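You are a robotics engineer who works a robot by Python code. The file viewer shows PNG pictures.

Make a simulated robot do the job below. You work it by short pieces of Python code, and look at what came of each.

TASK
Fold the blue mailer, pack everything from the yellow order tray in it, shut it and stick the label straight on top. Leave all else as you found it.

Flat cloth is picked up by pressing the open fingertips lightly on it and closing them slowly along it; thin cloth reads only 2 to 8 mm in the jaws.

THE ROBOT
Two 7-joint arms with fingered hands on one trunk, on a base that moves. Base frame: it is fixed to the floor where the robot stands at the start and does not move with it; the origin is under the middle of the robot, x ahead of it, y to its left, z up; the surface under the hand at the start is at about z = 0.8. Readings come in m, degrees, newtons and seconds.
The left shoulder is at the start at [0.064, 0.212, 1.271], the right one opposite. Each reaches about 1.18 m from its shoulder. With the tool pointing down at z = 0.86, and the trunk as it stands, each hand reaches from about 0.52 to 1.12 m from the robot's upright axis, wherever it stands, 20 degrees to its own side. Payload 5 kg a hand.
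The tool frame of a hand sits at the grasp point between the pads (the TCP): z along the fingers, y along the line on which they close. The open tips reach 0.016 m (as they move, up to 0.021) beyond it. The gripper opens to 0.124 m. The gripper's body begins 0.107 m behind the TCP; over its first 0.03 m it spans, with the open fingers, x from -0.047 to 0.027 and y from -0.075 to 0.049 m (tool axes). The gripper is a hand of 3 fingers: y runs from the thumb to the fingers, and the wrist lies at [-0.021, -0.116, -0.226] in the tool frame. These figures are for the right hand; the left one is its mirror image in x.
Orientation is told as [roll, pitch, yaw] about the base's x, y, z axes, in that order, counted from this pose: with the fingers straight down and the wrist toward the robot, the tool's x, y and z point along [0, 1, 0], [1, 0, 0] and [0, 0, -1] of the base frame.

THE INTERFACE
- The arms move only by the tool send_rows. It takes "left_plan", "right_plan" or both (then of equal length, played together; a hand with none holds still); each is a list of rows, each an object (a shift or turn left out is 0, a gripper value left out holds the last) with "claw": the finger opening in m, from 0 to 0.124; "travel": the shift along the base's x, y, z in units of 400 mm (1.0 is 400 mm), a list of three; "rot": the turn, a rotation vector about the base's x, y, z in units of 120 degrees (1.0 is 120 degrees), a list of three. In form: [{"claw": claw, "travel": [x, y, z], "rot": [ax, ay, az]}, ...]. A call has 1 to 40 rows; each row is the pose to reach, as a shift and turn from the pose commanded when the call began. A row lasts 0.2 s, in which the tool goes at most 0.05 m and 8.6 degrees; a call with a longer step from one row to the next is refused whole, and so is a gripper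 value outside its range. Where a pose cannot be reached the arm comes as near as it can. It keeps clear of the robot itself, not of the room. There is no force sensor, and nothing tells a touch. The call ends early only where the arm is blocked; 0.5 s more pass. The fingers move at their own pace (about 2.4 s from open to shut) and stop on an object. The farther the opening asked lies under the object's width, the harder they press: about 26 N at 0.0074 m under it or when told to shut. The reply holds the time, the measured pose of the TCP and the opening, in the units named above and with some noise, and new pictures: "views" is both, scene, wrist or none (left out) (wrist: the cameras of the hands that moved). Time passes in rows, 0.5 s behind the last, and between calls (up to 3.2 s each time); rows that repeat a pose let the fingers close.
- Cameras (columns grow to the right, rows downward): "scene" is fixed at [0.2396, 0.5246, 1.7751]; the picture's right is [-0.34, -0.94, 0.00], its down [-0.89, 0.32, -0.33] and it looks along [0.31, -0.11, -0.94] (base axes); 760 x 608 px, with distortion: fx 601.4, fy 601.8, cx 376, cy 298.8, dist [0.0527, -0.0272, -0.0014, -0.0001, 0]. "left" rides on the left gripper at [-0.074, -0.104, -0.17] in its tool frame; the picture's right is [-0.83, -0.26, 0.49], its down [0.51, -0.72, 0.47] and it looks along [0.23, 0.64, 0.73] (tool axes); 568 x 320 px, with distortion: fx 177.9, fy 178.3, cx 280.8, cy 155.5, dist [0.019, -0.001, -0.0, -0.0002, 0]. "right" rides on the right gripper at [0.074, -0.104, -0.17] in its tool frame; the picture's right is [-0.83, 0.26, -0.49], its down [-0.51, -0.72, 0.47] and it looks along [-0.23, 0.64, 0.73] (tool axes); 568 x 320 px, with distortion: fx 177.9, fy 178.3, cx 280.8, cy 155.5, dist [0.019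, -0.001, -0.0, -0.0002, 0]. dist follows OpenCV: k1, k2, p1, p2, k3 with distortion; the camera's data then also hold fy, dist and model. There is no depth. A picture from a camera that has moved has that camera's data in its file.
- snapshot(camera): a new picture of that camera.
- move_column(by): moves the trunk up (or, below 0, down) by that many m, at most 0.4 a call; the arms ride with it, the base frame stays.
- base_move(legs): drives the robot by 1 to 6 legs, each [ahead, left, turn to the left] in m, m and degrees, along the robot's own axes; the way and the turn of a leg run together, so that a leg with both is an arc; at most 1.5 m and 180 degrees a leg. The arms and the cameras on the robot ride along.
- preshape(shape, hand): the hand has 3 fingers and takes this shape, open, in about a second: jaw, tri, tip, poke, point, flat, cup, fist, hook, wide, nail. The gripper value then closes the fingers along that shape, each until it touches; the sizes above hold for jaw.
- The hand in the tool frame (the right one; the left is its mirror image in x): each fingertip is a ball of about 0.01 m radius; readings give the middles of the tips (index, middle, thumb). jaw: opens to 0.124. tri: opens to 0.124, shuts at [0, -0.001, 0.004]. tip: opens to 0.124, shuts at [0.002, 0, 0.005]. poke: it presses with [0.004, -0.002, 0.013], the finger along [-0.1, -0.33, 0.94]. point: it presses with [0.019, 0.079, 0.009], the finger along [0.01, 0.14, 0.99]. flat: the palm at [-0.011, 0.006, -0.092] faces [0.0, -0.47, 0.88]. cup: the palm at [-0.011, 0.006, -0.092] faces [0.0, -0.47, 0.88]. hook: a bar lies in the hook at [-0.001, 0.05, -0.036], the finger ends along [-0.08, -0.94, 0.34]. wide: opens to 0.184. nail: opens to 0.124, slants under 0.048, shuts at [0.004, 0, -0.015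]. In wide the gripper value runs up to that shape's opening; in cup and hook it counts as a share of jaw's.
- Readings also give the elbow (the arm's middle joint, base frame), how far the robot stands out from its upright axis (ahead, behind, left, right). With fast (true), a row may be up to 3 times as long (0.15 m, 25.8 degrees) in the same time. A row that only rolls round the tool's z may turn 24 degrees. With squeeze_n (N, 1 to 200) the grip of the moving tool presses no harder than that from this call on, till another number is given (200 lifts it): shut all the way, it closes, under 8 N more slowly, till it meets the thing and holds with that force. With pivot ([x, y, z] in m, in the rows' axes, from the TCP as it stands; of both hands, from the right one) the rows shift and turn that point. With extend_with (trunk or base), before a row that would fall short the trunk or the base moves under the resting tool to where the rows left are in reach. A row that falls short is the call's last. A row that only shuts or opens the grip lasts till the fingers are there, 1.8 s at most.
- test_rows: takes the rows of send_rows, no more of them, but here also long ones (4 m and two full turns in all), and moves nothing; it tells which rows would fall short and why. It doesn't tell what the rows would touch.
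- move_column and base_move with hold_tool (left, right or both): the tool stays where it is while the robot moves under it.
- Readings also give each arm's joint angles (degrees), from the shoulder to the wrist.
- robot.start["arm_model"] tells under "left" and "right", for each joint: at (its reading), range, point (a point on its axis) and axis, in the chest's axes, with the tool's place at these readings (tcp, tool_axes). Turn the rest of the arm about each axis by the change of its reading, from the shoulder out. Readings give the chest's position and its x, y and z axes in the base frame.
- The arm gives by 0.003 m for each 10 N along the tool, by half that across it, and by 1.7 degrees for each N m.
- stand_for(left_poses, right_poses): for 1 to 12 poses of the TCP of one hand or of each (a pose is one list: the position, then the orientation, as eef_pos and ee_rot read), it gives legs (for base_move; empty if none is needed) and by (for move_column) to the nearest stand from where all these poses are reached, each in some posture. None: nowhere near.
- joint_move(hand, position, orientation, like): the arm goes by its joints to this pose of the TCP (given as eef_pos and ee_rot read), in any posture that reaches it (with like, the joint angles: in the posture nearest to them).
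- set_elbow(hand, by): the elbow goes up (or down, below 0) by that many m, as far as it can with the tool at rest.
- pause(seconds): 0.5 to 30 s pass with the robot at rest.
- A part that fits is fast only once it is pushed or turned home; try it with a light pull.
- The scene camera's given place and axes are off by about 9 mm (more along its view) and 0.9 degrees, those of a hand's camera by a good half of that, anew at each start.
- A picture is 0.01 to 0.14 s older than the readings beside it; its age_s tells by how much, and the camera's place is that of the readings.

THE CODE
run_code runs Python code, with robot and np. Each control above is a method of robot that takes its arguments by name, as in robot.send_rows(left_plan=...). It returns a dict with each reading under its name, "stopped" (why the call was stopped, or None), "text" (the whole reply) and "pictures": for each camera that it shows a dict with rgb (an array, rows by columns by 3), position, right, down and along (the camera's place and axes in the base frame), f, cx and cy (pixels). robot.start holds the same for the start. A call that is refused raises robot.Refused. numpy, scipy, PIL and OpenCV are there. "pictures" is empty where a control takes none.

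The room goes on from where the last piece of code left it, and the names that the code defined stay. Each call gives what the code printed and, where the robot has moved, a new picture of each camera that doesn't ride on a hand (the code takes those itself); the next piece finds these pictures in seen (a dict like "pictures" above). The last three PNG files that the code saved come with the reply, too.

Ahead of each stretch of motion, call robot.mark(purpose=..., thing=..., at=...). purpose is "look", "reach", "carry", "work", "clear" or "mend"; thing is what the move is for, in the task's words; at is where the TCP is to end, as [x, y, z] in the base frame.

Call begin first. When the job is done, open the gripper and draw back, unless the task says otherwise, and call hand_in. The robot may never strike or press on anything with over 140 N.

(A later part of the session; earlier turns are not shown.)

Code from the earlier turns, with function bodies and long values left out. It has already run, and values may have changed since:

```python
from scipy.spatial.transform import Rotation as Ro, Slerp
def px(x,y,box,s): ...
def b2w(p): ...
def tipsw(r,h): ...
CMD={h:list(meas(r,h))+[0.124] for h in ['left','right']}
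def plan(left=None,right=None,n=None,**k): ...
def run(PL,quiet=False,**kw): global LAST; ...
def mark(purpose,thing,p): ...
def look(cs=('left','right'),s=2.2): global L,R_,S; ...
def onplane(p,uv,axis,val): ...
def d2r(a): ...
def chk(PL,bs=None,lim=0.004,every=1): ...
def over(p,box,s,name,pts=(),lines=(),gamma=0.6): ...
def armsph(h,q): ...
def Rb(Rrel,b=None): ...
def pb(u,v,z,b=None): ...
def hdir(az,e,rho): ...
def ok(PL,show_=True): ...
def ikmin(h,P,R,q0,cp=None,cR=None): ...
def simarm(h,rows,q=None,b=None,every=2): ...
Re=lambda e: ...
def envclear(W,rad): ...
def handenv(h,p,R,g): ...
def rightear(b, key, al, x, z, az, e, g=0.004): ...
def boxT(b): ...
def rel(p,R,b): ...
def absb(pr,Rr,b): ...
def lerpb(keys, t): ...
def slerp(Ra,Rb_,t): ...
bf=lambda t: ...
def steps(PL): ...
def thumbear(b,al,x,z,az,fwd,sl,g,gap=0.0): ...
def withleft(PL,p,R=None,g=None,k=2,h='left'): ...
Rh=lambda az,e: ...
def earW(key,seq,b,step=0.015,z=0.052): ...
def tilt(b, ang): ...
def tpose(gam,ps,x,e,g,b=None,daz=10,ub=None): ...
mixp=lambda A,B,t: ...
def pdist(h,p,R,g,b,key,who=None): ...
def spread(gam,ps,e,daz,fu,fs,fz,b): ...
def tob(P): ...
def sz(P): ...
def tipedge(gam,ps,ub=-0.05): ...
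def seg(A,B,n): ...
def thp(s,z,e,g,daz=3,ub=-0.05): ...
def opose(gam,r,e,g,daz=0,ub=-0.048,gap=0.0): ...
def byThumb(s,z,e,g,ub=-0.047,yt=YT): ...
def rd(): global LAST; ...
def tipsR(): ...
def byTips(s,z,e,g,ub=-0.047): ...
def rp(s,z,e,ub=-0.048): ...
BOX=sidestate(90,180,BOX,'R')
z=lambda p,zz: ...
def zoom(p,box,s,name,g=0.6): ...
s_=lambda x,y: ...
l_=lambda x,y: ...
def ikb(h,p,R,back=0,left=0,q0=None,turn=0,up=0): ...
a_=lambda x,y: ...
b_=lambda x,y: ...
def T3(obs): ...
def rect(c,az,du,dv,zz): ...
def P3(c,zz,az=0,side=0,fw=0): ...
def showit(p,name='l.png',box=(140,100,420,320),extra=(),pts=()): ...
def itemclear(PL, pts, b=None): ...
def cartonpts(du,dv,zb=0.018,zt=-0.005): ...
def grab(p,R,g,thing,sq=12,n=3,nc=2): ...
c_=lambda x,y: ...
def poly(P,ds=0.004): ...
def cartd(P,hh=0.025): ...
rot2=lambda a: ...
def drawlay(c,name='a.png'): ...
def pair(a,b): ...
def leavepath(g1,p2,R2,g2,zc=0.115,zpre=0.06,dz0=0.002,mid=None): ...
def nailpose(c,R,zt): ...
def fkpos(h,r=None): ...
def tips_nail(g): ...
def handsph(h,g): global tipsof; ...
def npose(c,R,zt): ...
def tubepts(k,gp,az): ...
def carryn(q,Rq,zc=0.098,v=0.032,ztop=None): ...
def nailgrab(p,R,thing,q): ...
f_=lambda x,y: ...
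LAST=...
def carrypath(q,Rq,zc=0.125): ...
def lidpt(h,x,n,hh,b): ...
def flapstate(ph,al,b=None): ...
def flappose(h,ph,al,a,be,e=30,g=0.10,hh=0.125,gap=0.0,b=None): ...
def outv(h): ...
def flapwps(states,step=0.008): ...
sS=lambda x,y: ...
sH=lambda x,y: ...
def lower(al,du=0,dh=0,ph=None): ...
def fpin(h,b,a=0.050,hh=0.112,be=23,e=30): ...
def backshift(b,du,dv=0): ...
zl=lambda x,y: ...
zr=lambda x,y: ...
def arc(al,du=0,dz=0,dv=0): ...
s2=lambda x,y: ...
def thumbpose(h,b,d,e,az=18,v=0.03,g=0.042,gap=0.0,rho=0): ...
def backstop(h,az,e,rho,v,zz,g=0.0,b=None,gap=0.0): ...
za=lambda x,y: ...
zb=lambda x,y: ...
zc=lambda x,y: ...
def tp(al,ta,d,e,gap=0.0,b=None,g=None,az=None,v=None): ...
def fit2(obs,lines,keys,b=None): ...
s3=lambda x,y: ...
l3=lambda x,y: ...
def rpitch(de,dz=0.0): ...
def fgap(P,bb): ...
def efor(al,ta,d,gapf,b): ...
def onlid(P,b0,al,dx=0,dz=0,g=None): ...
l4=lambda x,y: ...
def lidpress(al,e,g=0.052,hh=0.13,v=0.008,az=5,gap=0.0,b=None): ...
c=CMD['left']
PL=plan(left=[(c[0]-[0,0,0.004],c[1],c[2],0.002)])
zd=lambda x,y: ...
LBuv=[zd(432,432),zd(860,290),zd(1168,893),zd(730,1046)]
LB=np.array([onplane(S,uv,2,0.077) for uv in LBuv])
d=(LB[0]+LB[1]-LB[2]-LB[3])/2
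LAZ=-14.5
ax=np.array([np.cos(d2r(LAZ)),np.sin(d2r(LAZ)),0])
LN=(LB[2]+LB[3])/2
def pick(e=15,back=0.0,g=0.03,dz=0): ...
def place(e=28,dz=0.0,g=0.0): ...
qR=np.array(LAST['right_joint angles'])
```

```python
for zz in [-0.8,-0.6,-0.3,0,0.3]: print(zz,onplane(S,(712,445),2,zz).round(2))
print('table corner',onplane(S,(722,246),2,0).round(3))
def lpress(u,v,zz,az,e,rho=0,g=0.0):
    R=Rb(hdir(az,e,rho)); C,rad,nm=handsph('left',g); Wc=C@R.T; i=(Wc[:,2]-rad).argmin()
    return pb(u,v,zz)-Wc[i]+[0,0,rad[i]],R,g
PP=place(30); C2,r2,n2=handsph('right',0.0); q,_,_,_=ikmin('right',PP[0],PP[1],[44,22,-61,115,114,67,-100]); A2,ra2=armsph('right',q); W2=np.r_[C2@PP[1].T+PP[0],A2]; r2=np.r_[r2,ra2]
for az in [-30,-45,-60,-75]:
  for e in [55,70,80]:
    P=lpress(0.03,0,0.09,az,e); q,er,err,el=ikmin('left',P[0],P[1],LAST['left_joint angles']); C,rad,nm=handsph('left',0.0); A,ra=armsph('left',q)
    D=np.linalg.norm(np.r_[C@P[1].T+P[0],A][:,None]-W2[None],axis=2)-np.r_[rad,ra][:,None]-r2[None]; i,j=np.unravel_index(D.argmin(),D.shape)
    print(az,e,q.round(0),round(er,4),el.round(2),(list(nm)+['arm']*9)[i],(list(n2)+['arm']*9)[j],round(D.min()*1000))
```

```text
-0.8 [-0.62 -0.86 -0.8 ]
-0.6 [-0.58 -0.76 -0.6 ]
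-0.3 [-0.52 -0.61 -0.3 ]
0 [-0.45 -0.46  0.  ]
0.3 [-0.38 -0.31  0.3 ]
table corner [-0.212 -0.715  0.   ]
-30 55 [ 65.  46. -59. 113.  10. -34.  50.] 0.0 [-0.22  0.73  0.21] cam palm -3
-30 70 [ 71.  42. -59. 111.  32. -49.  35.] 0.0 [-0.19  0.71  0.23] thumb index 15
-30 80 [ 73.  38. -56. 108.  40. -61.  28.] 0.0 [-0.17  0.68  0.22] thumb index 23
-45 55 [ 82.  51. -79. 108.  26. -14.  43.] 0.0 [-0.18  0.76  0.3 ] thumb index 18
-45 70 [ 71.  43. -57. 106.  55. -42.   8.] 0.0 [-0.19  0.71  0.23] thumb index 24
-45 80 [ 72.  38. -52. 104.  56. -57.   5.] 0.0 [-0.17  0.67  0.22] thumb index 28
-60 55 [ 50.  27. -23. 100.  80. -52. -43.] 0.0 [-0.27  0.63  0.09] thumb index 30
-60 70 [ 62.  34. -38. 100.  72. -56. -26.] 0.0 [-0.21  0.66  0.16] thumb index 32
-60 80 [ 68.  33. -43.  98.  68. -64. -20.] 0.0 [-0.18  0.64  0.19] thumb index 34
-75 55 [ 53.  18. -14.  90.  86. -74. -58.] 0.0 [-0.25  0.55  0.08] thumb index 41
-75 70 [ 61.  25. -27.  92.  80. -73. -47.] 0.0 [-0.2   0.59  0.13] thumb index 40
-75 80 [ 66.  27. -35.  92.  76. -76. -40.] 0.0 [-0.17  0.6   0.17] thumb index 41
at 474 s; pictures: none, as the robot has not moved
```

```python
h='right'; R0=CMD[h][1]; PG=pick(15,0.055,0.036,0.004); Rt=PG[1]; print(np.degrees(Ro.from_matrix(Rt@R0.T).magnitude()),PG[0])
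WRt=[(CMD[h][0]+[0.012,-0.02,0.04],R0,0.0,0.025),((0.20,0.06,0.17),slerp(R0,Rt,0.14),0.0),((0.07,-0.10,0.21),slerp(R0,Rt,0.42),0.0),((-0.08,-0.27,0.18),slerp(R0,Rt,0.72),0.02),((-0.185,-0.40,0.115),slerp(R0,Rt,0.95),0.036),(PG[0],Rt,0.036,0.025)]
PW=lpress(0.045,0.06,0.165,-45,72); c=CMD['left']
WLf=[(c[0]+[0,0,0.025],c[1],0.045,0.015),(c[0]+[0.02,0.015,0.06],slerp(c[1],PW[1],0.3),0.03),PW]
PL=plan(right=WRt); n=len(PL[h]); pl=plan(left=WLf)['left']; PL['left']=pl+[pl[-1]]*(n-len(pl)); print(n,len(pl),ok(PL))
chk(PL,lim=0.01); simarm(h,PL[h],every=3); print([handenv(h,*p) for p in PL[h][::2]]); simarm('left',pl,every=4)
```

```text
86.39191414947517 [-0.17426891 -0.43961443  0.08203528]
every row is in reach
23 8 True
0 {'right': {'B': ('thumb', 4), 'lid': ('thumb', 4)}}
0 [0.229 0.169 0.074] [ 90  34 -83  87  52 -30  78] 0.0 0.0 el [-0.25 -0.26  0.3 ] env 175 box 130
3 [0.213 0.096 0.142] [ 91  43 -80  97  45 -35  82] 0.0 0.0 el [-0.29 -0.31  0.33] env 192 box 212
6 [0.156 0.006 0.184] [ 87  55 -74 111  28 -38  89] 0.0 0.0 el [-0.38 -0.37  0.34] env 243 box 279
9 [ 0.083 -0.085  0.206] [ 78  69 -69 122   8 -39  99] 0.0 0.0 el [-0.49 -0.42  0.36] env 240 box 350
12 [ 0.006 -0.173  0.197] [ 65  82 -66 128 -25 -39 121] 0.0 0.0 el [-0.59 -0.43  0.4 ] env 252 box 419
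15 [-0.072 -0.261  0.182] [ 57  92 -73 128 -58 -51 145] 0.0 0.0 el [-0.65 -0.44  0.46] env 252 box 491
18 [-0.142 -0.347  0.142] [ 51  94 -80 119 -77 -69 157] 0.0 0.0 el [-0.66 -0.43  0.47] env 239 box 553
21 [-0.179 -0.421  0.097] [ 47  89 -84 105 -84 -83 163] 0.0 0.0 el [-0.65 -0.43  0.43] env 220 box 599
22 [-0.174 -0.44   0.082] [ 47  87 -84 100 -84 -85 164] 0.0 0.0 el [-0.64 -0.43  0.41] env 206 box 603
[('middle', 50), ('middle', 96), ('middle', 144), ('heel', 133), ('middle', 119), ('middle', 126), ('middle', 166), ('thumb', 160), ('thumb', 129), ('thumb', 63), ('thumb', 24), ('thumb', 12)]
0 [0.031 0.21  0.104] [ 65  38 -57 127  16 -88  61] 0.0 0.0 el [-0.2   0.68  0.18] env 88 box 192
4 [0.086 0.226 0.16 ] [ 70  47 -53 122  37 -64  39] 0.0 0.0 el [-0.2   0.74  0.24] env 145 box 225
7 [0.163 0.229 0.183] [ 76  47 -53 106  66 -48   1] 0.0 0.0 el [-0.18  0.74  0.27] env 174 box 229
at 476 s; pictures: scene
```

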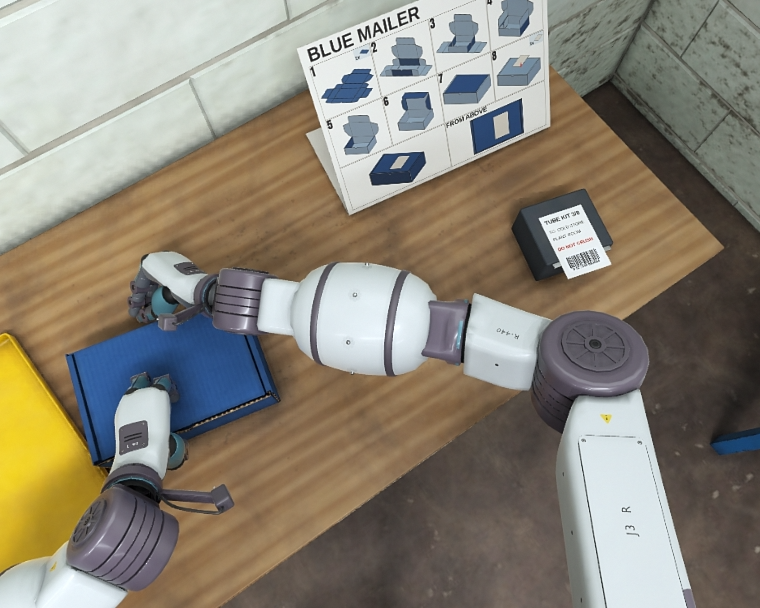

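```python
mark('reach','label',PG[0]); run(PL)
look(()); S_shut=S; R_pre=R_; over(S,(40,260,310,490),5.2,'a.png',gamma=0.8); over(L,(0,0,568,320),2.46,'b.png',gamma=0.8); over(R_,(0,0,568,320),2.46,'c.png',pts=LB,gamma=0.8)
```

```text
["left joints allow a turn about the tool's z of: [180.0, -150.0]", "right joints allow a turn about the tool's z of: [10.0, -200.0]"]
t 481.4 stopped None
left pos [0.163  0.2292 0.18  ] err mm [-0.5  0.5 -2.6] rot err [ 0.1 -0.4 -0. ] w 0.0 q [77.2, 48.0, -54.9, 106.3, 66.4, -46.7, 2.1] elbow [-0.18  0.74  0.28]
   tips [[0.1582, 0.2178, 0.1781], [0.1768, 0.2356, 0.1778], [0.1604, 0.2323, 0.1758]]
right pos [-0.1744 -0.4381  0.0805] err mm [-0.2  1.5 -1.5] rot err [-0.4  0.1  0.1] w 0.0332 q [39.8, 86.3, -76.8, 100.1, -85.1, -84.4, 163.7] elbow [-0.64 -0.43  0.41]
   tips [[-0.1595, -0.4325, 0.1052], [-0.1665, -0.4561, 0.1051], [-0.1783, -0.4385, 0.0518]]
at 481 s; pictures: scene, a.png, b.png, c.png
```

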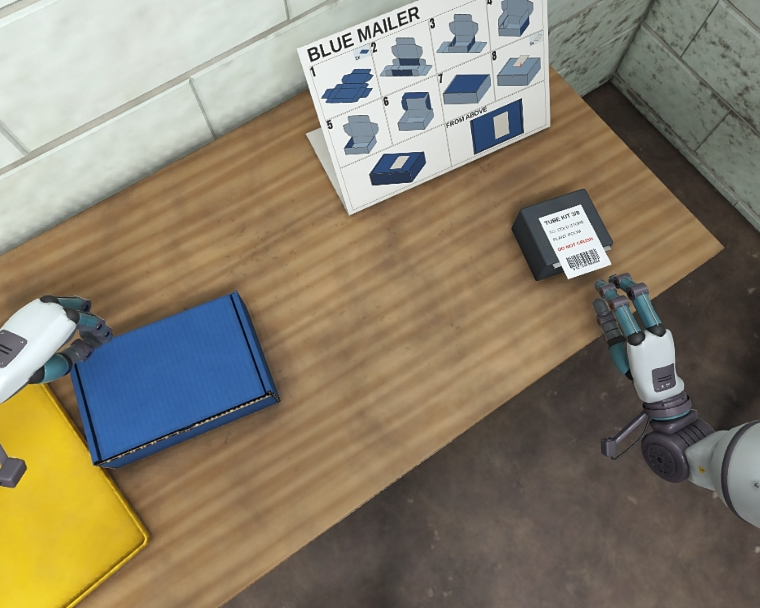

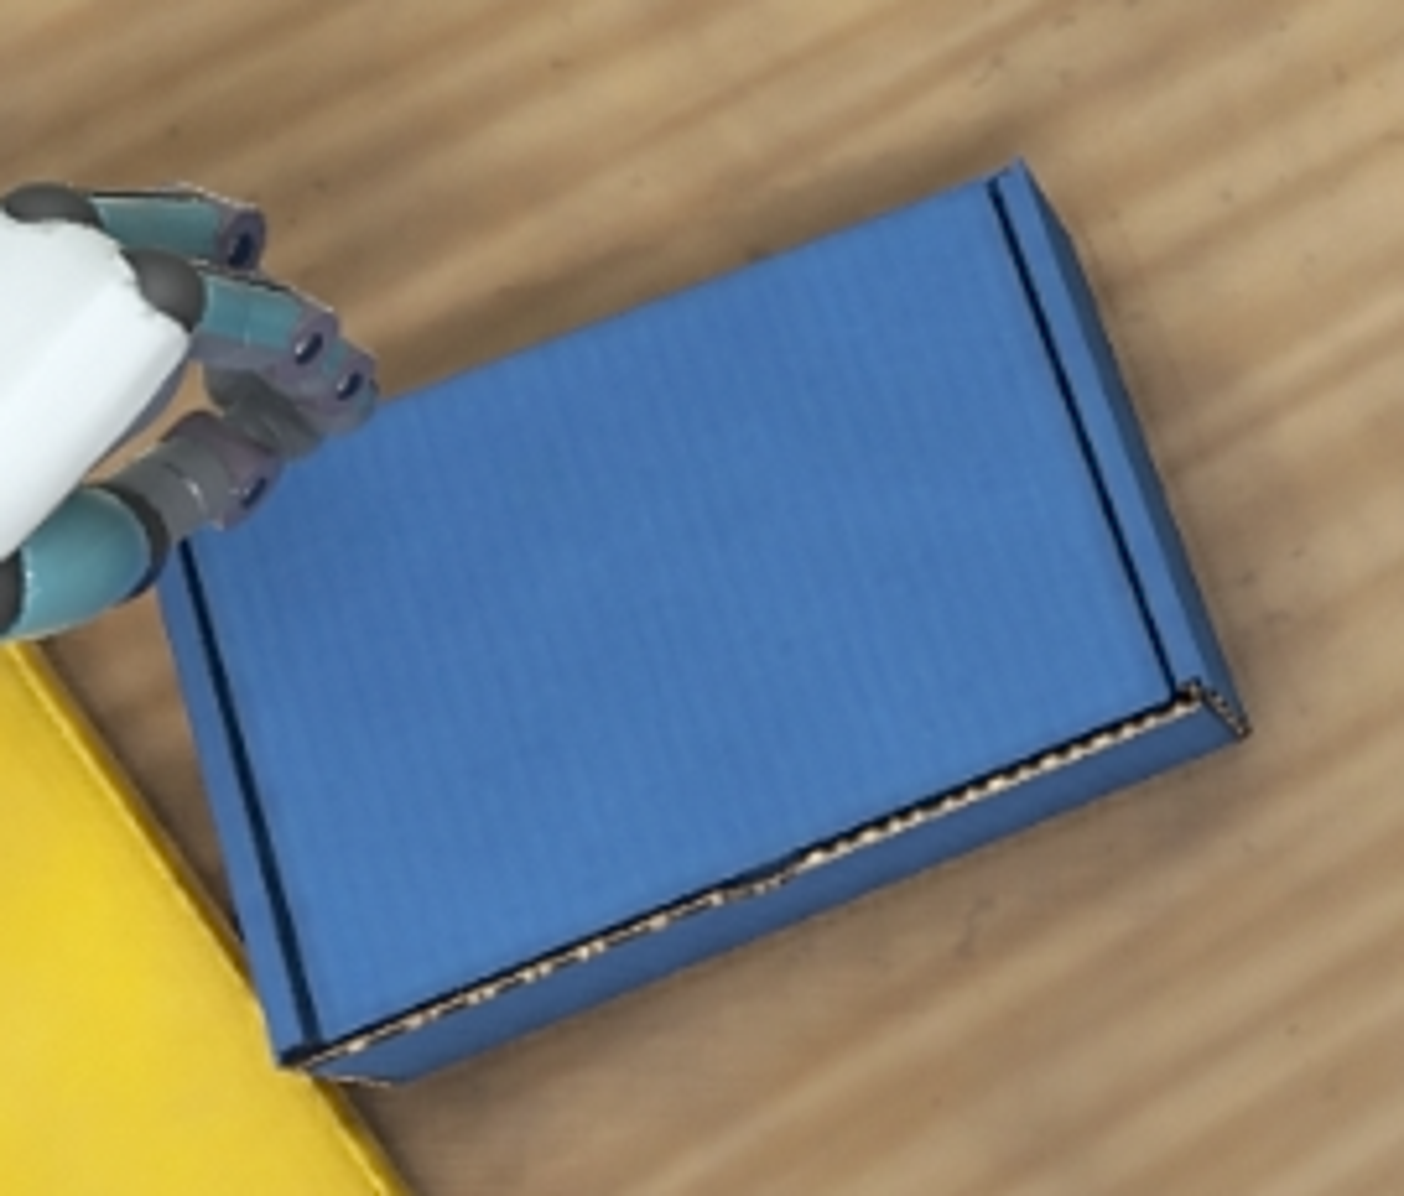

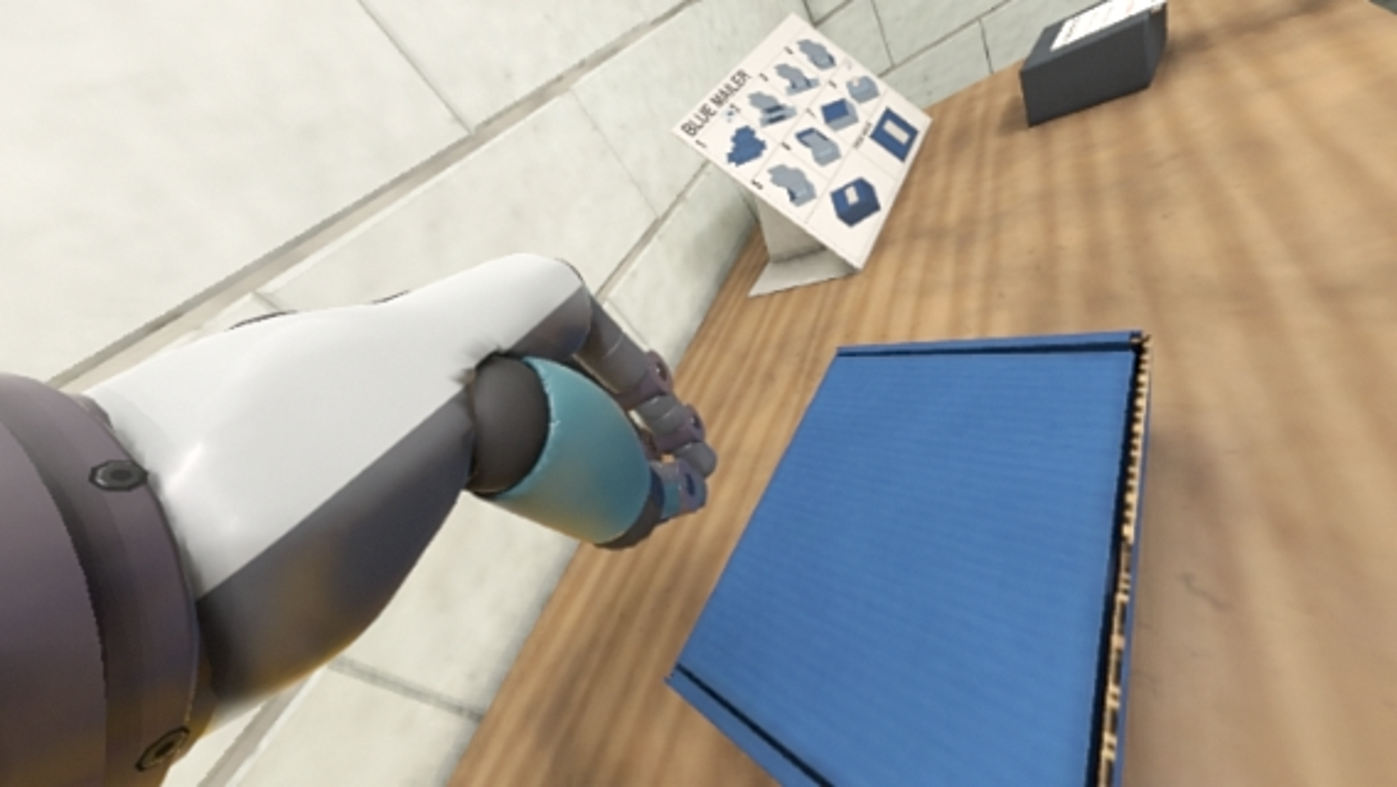

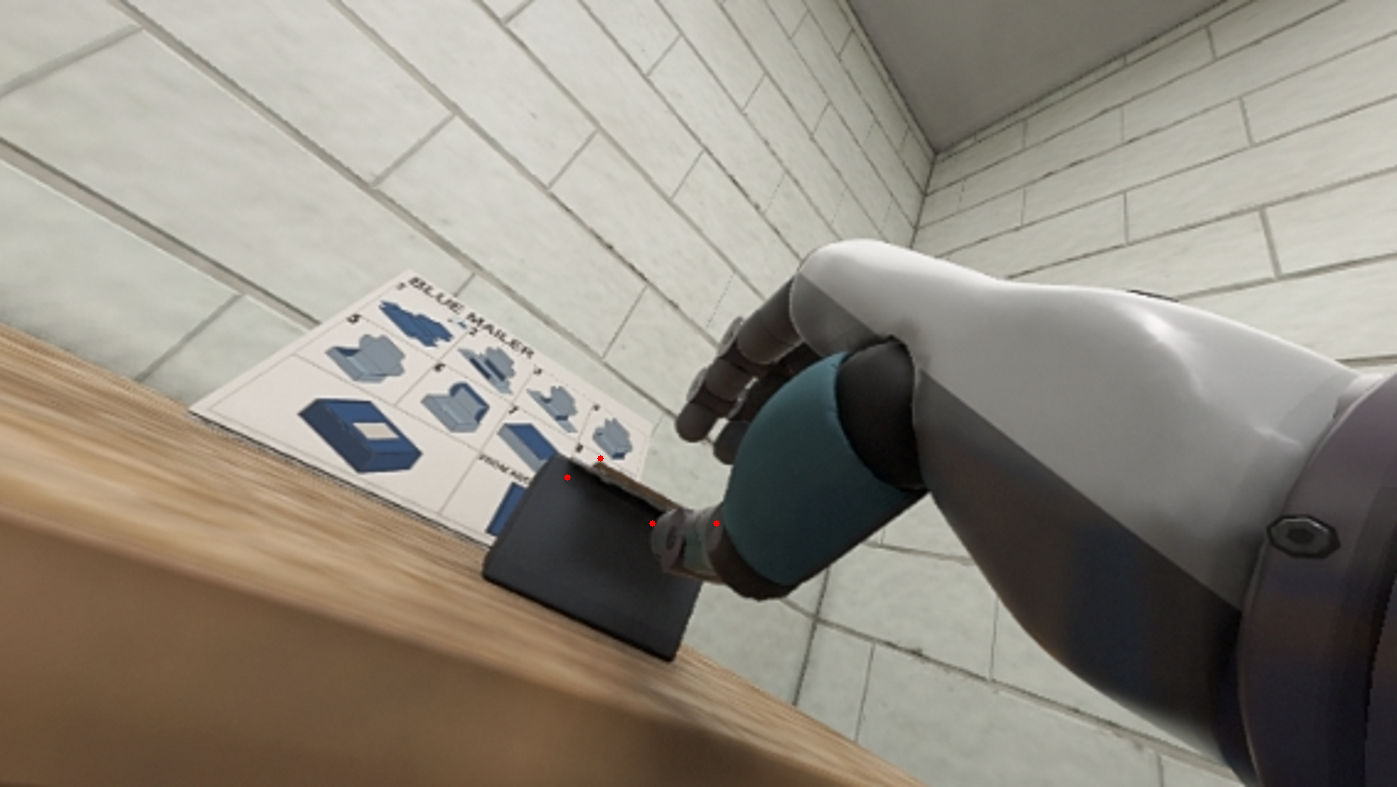

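```python
over(R_,(200,160,310,240),12,'c.png',pts=LB,gamma=0.5); over(S,(530,220,670,360),9,'a.png',pts=list(LB)+list(tipsw(LAST,'right')),gamma=0.8)
print(b2w(R_['position']))
```

```text
[-0.33947188 -0.32266393  0.02677603]
at 481 s; pictures: c.png, a.png
```

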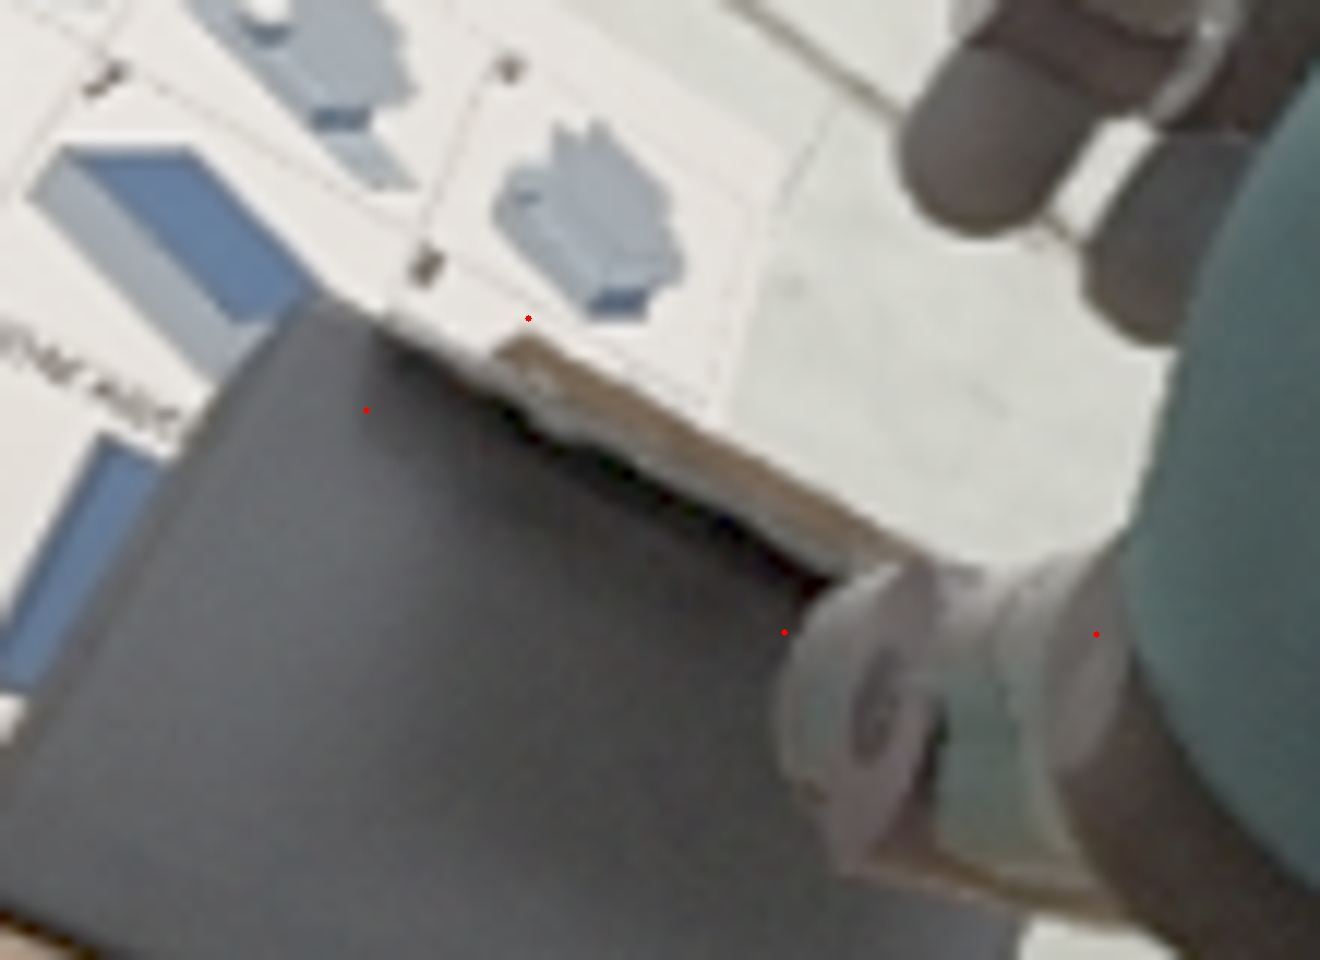

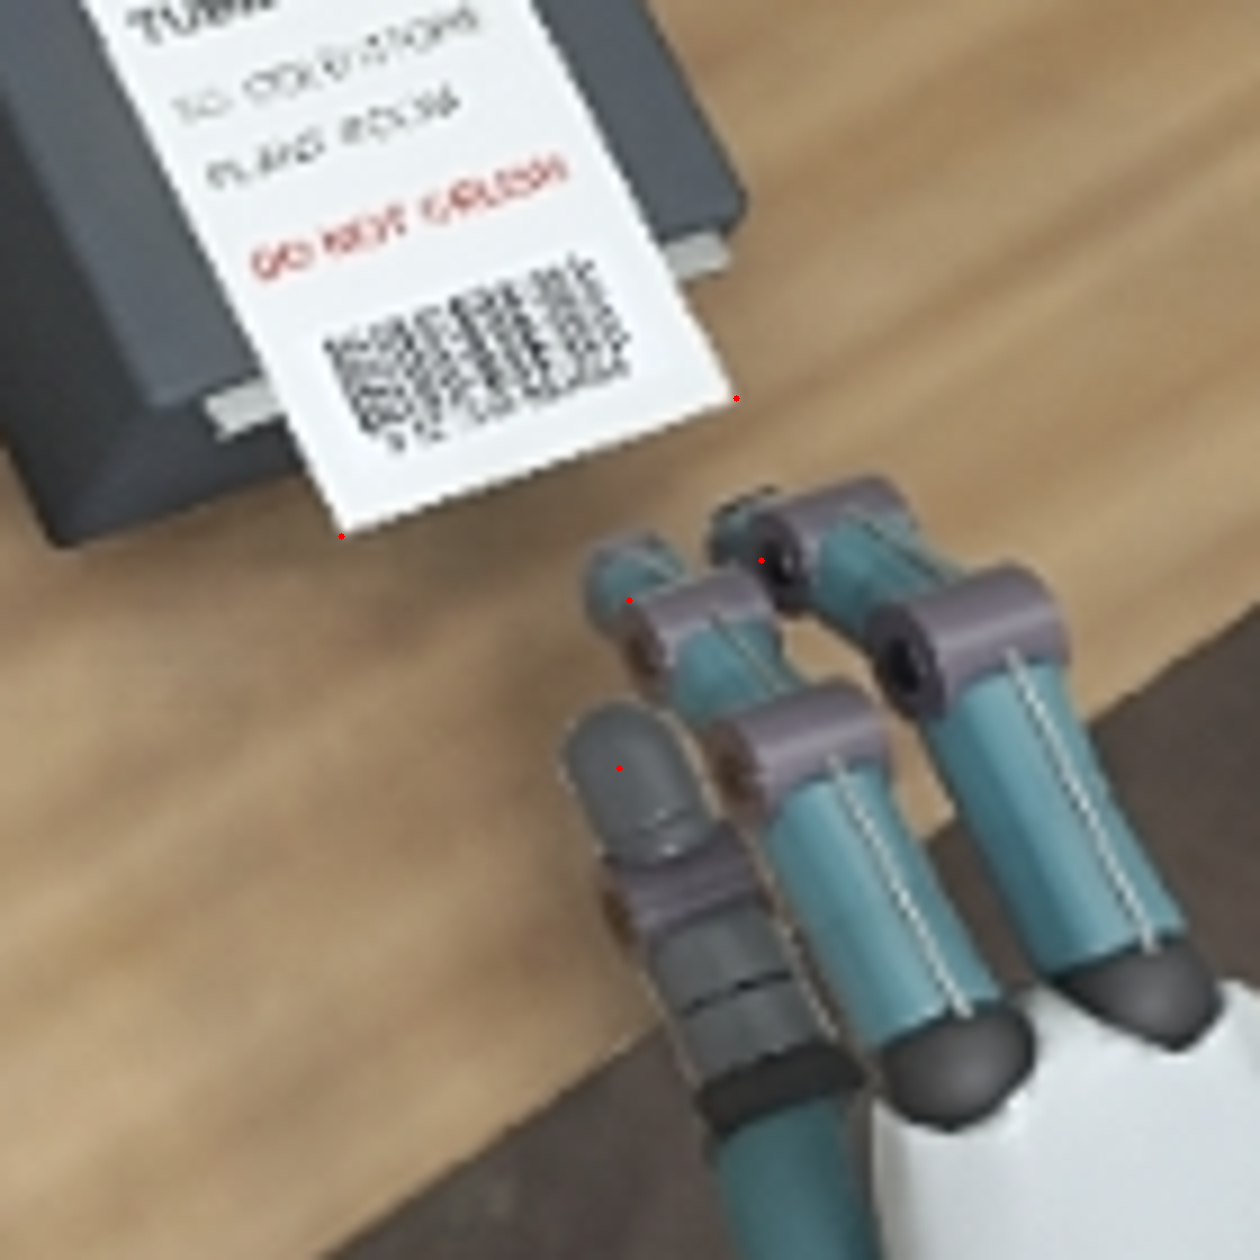

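```python
h='right'; Pk=pick(15,0.0,0.02,0.0); Pk=(Pk[0]+[0,-0.001,0],Pk[1],0.02)
PL=plan(right=[(Pk[0]-ax*0.015+[0,0,0.001],Pk[1],0.024,0.02),Pk+(0.01,)]); print(len(PL[h]),ok(PL))
mark('reach','label',Pk[0]); run(PL,squeeze_n=18)
look(()); over(R_,(200,150,330,250),10,'c.png',gamma=0.5); over(S,(510,190,670,350),8,'a.png',gamma=0.8)
```

```text
every row is in reach
4 True
["right joints allow a turn about the tool's z of: [20.0, -210.0]"]
t 482.8 stopped None
left pos [0.1634 0.2288 0.1796] err mm [-0.1  0.1 -3. ] rot err [ 0.1 -0.2 -0.2] w 0.0 q [77.3, 48.0, -54.9, 106.3, 66.4, -46.8, 2.1] elbow [-0.18  0.74  0.29]
   tips [[0.1586, 0.2174, 0.1777], [0.1772, 0.2351, 0.1774], [0.1608, 0.2319, 0.1755]]
right pos [-0.121  -0.4536  0.077 ] err mm [ 0.   0.8 -1. ] rot err [-0.4  0.1  0. ] w 0.0212 q [47.2, 82.8, -78.7, 95.2, -84.4, -78.9, 164.4] elbow [-0.62 -0.43  0.38]
   tips [[-0.1122, -0.4466, 0.0914], [-0.1162, -0.4703, 0.0933], [-0.122, -0.4524, 0.063]]
at 483 s; pictures: scene, c.png, a.png
```

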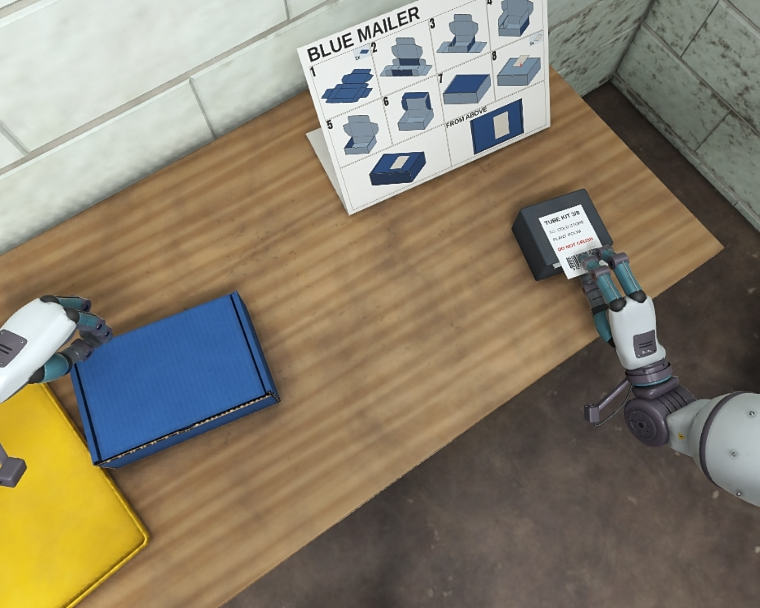

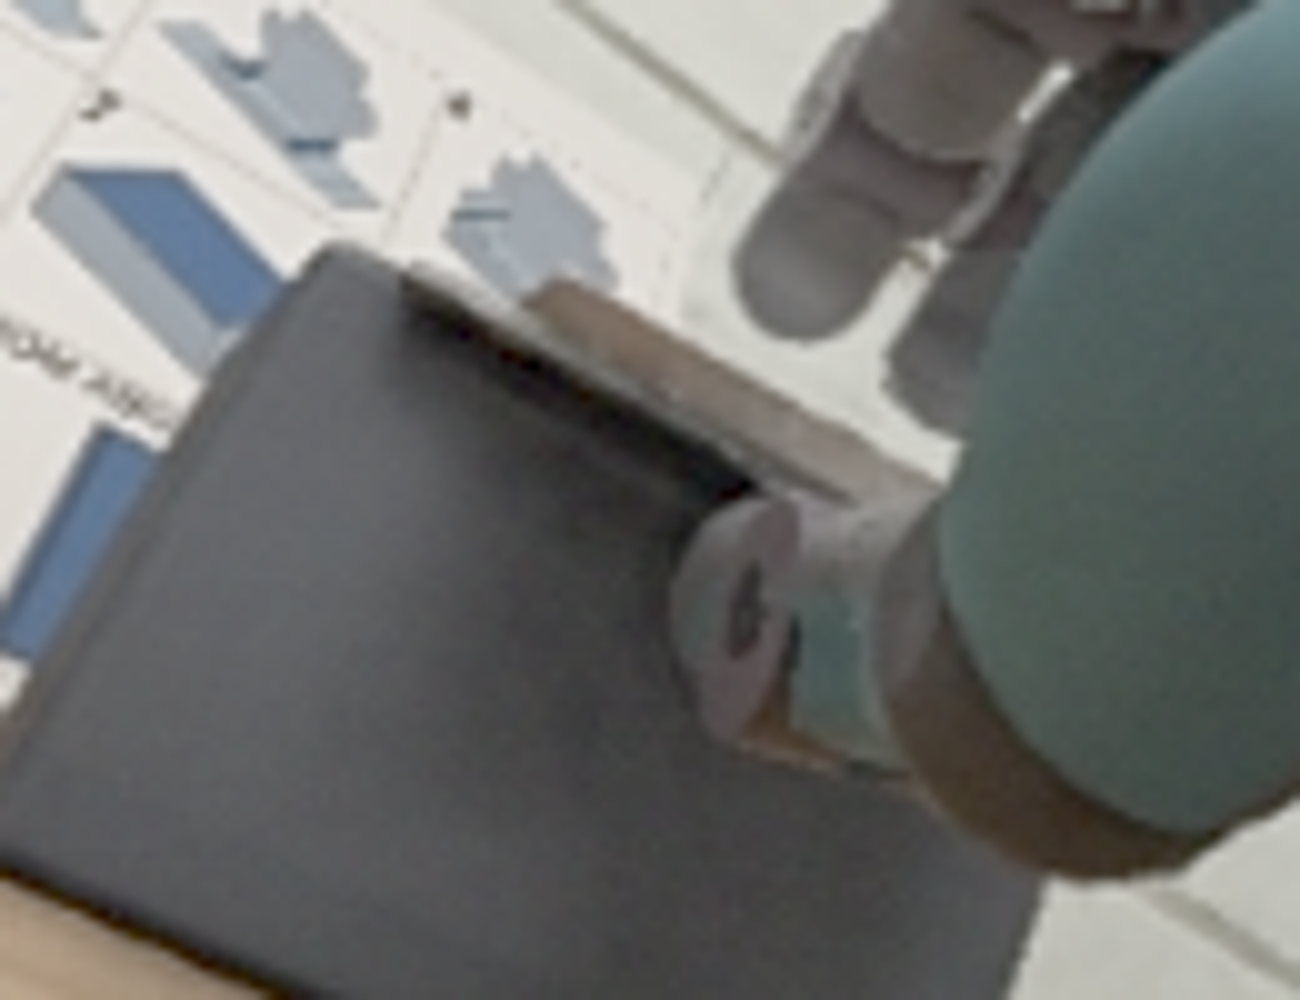

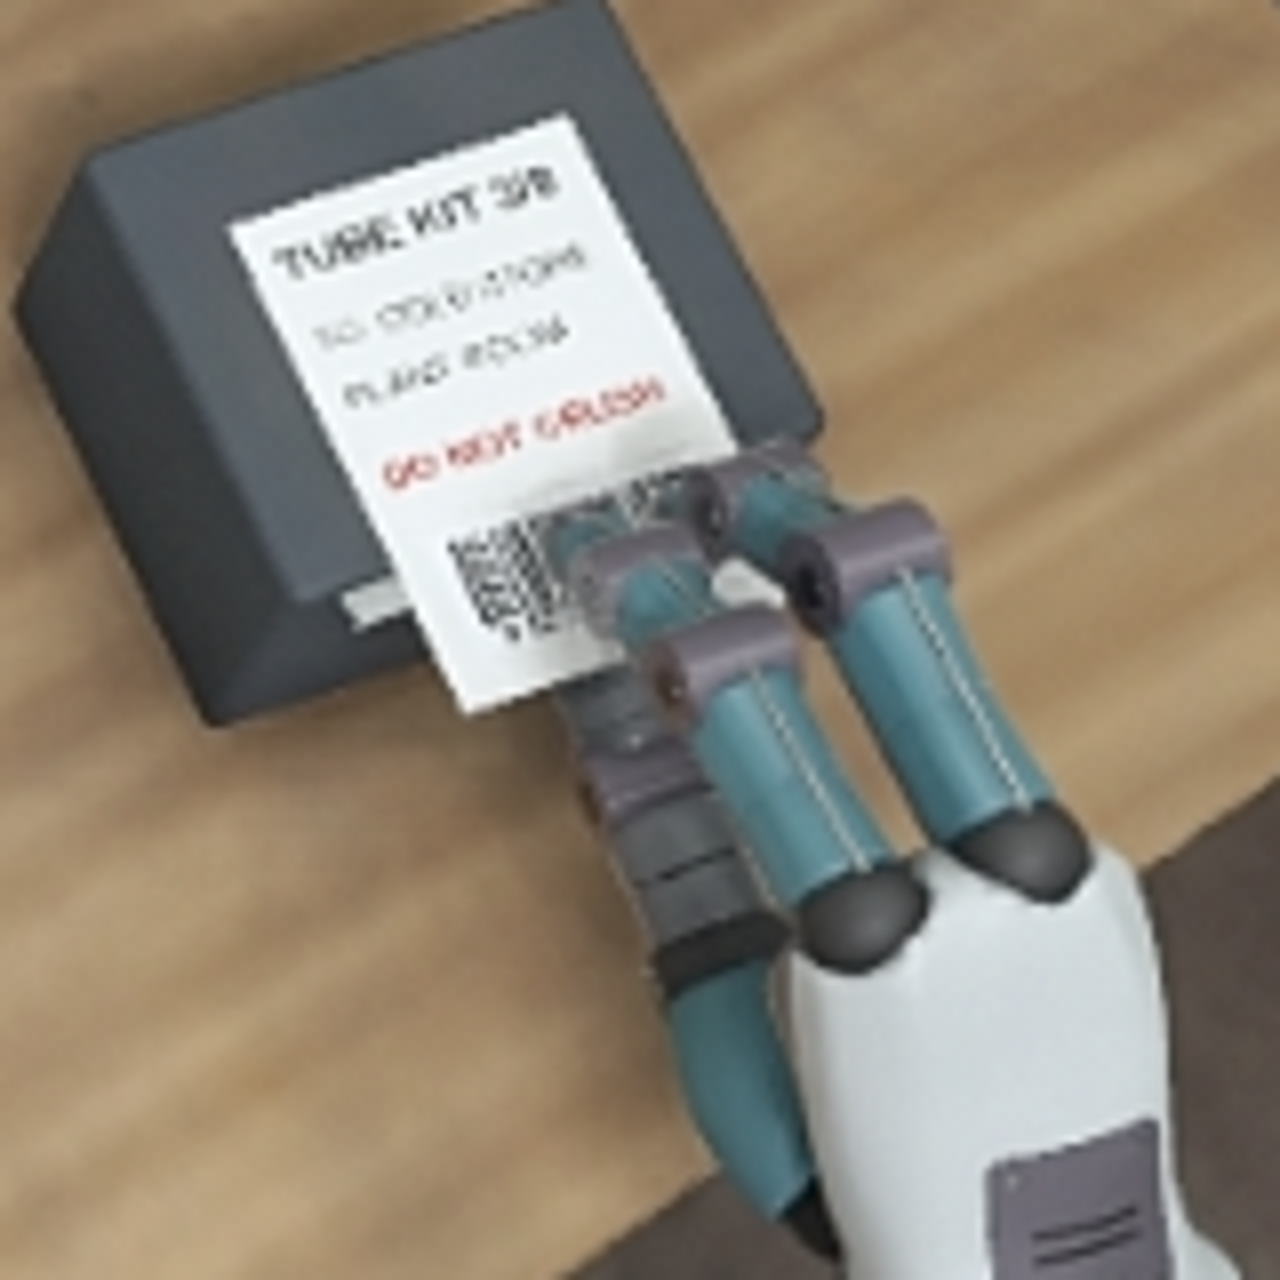

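```python
c=CMD[h]; PL={h:[(c[0]+ax*0.003,c[1],0.008),(c[0]+ax*0.003,c[1],0.0)]+[(c[0]+ax*0.003,c[1],0.0)]*3}
mark('reach','label',PL[h][-1][0]); run(PL,squeeze_n=18)
look(()); over(R_,(200,150,330,250),10,'c.png',gamma=0.5); over(S,(510,190,670,350),8,'a.png',gamma=0.8)
```

```text
["right joints allow a turn about the tool's z of: [20.0, -120.0]"]
t 484.5 stopped None
left pos [0.1635 0.2291 0.1795] err mm [-0.   0.3 -3.1] rot err [ 0.1 -0.2 -0.2] w 0.0 q [77.3, 48.0, -54.9, 106.3, 66.4, -46.7, 2.1] elbow [-0.18  0.74  0.29]
   tips [[0.1587, 0.2177, 0.1776], [0.1773, 0.2354, 0.1773], [0.1609, 0.2322, 0.1754]]
right pos [-0.1174 -0.4558  0.0783] err mm [ 0.7 -0.7  0.3] rot err [-0.5 -0.1  0.1] w 0.0 q [47.4, 82.6, -78.4, 94.9, -84.5, -78.5, 164.4] elbow [-0.62 -0.43  0.39]
   tips [[-0.1094, -0.4492, 0.085], [-0.1138, -0.4716, 0.0846], [-0.1166, -0.4558, 0.0696]]
at 485 s; pictures: scene, c.png, a.png
```

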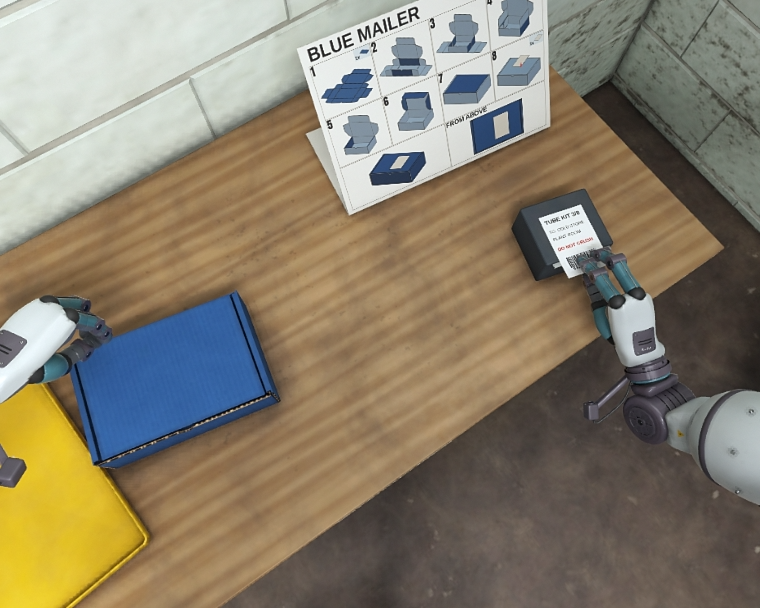

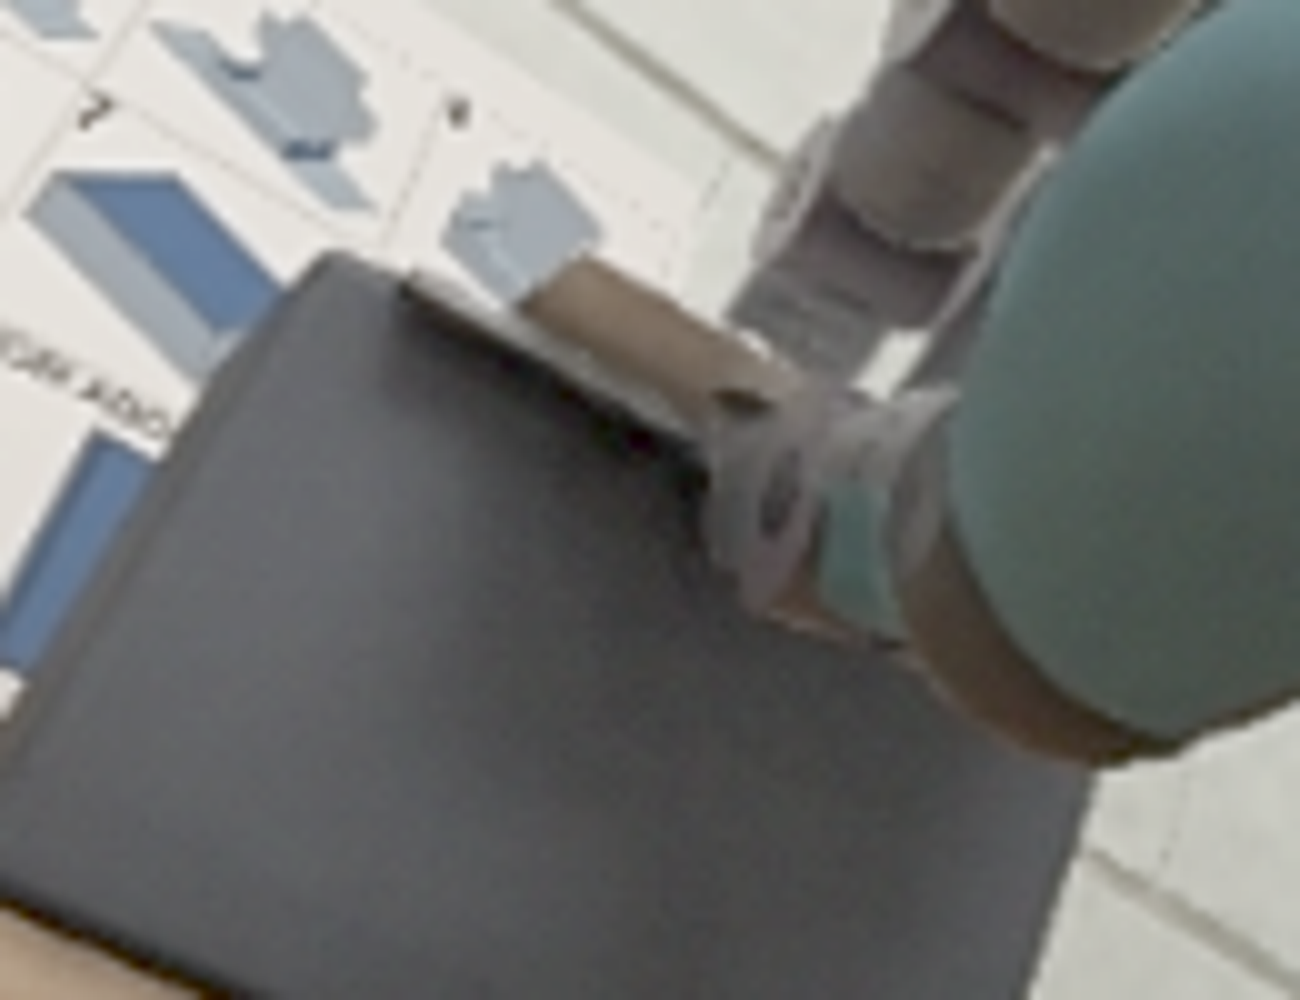

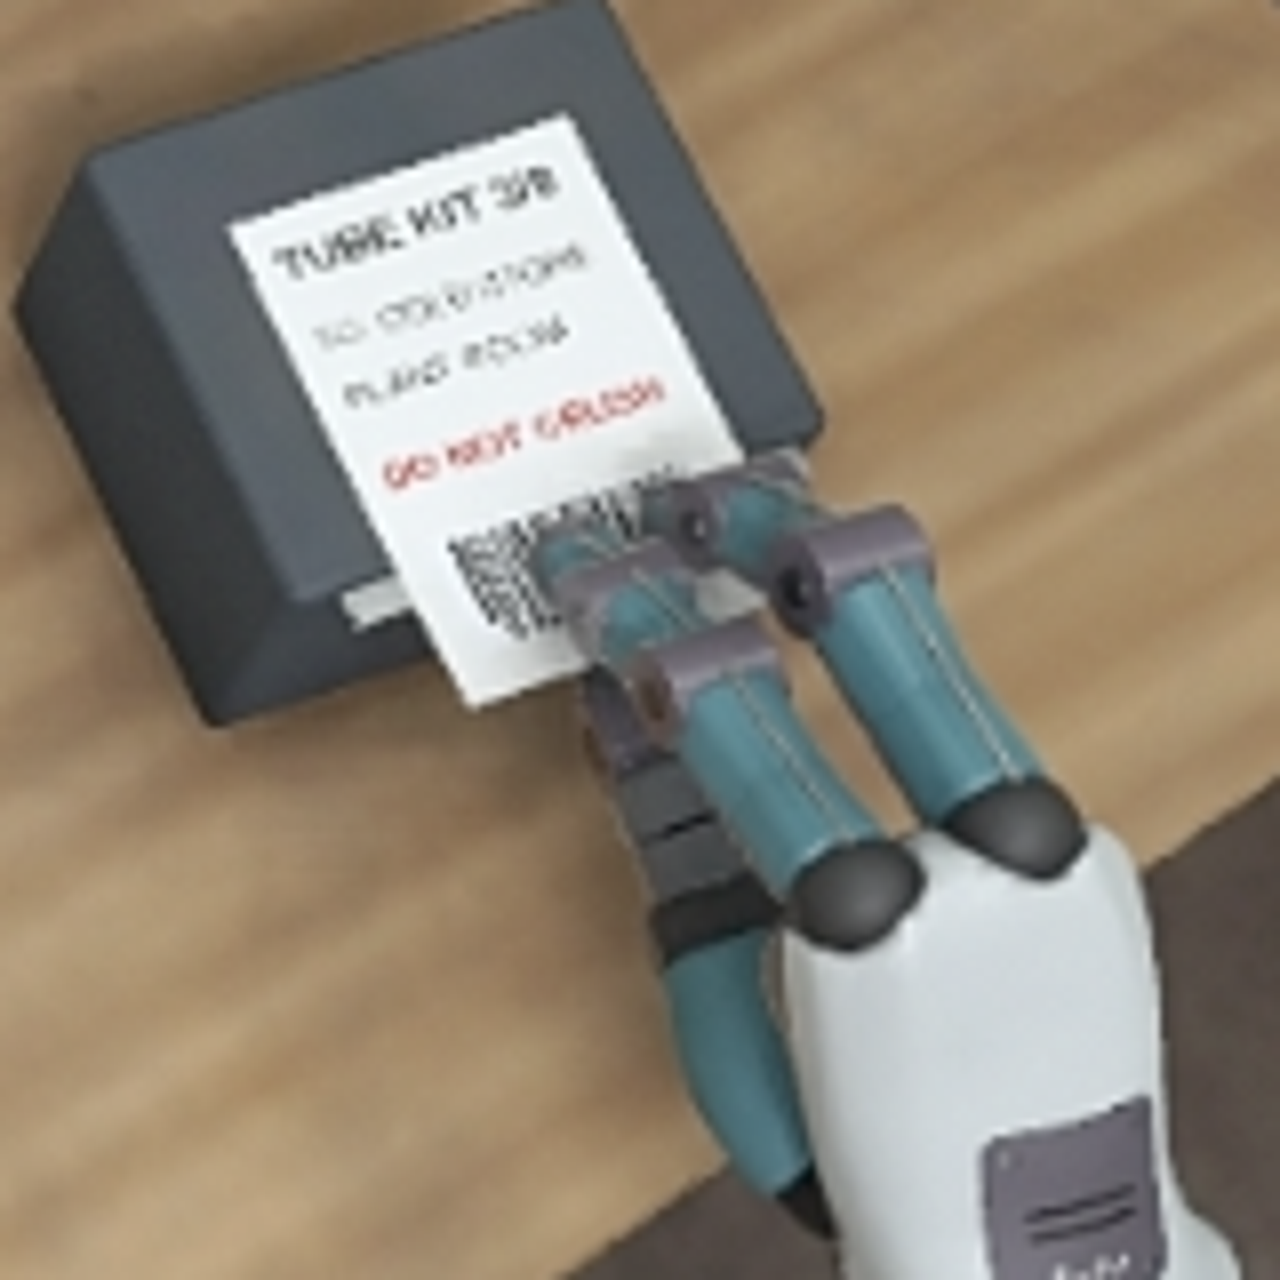

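```python
c=CMD[h]; PL=plan(right=[(c[0]+[0,0,0.025]-ax*0.002,c[1],0.0,0.0065)]); print(ok(PL))
mark('work','label',PL[h][-1][0]); run(PL)
look(()); over(R_,(180,150,330,260),9,'c.png',gamma=0.5); over(S,(510,170,670,330),8,'a.png',gamma=0.8); over(L,(380,0,520,70),10,'b.png',gamma=0.8)
```

```text
every row is in reach
True
["right joints allow a turn about the tool's z of: [20.0, -210.0]"]
t 485.6 stopped None
left pos [0.1629 0.2279 0.1821] err mm [-0.6 -0.8 -0.5] rot err [ 0.2 -0.2 -0.1] w 0.0 q [77.3, 48.0, -54.8, 106.3, 66.4, -46.7, 2.1] elbow [-0.18  0.74  0.29]
   tips [[0.1581, 0.2165, 0.1802], [0.1767, 0.2342, 0.1799], [0.1602, 0.231, 0.178]]
right pos [-0.1199 -0.4539  0.1027] err mm [ 0.1  0.7 -0.3] rot err [-0.3  0.2  0. ] w 0.0 q [47.4, 85.3, -77.6, 98.1, -83.6, -77.7, 163.8] elbow [-0.63 -0.43  0.41]
   tips [[-0.112, -0.4478, 0.1085], [-0.117, -0.47, 0.1081], [-0.1191, -0.4539, 0.094]]
at 486 s; pictures: scene, c.png, a.png, b.png
```

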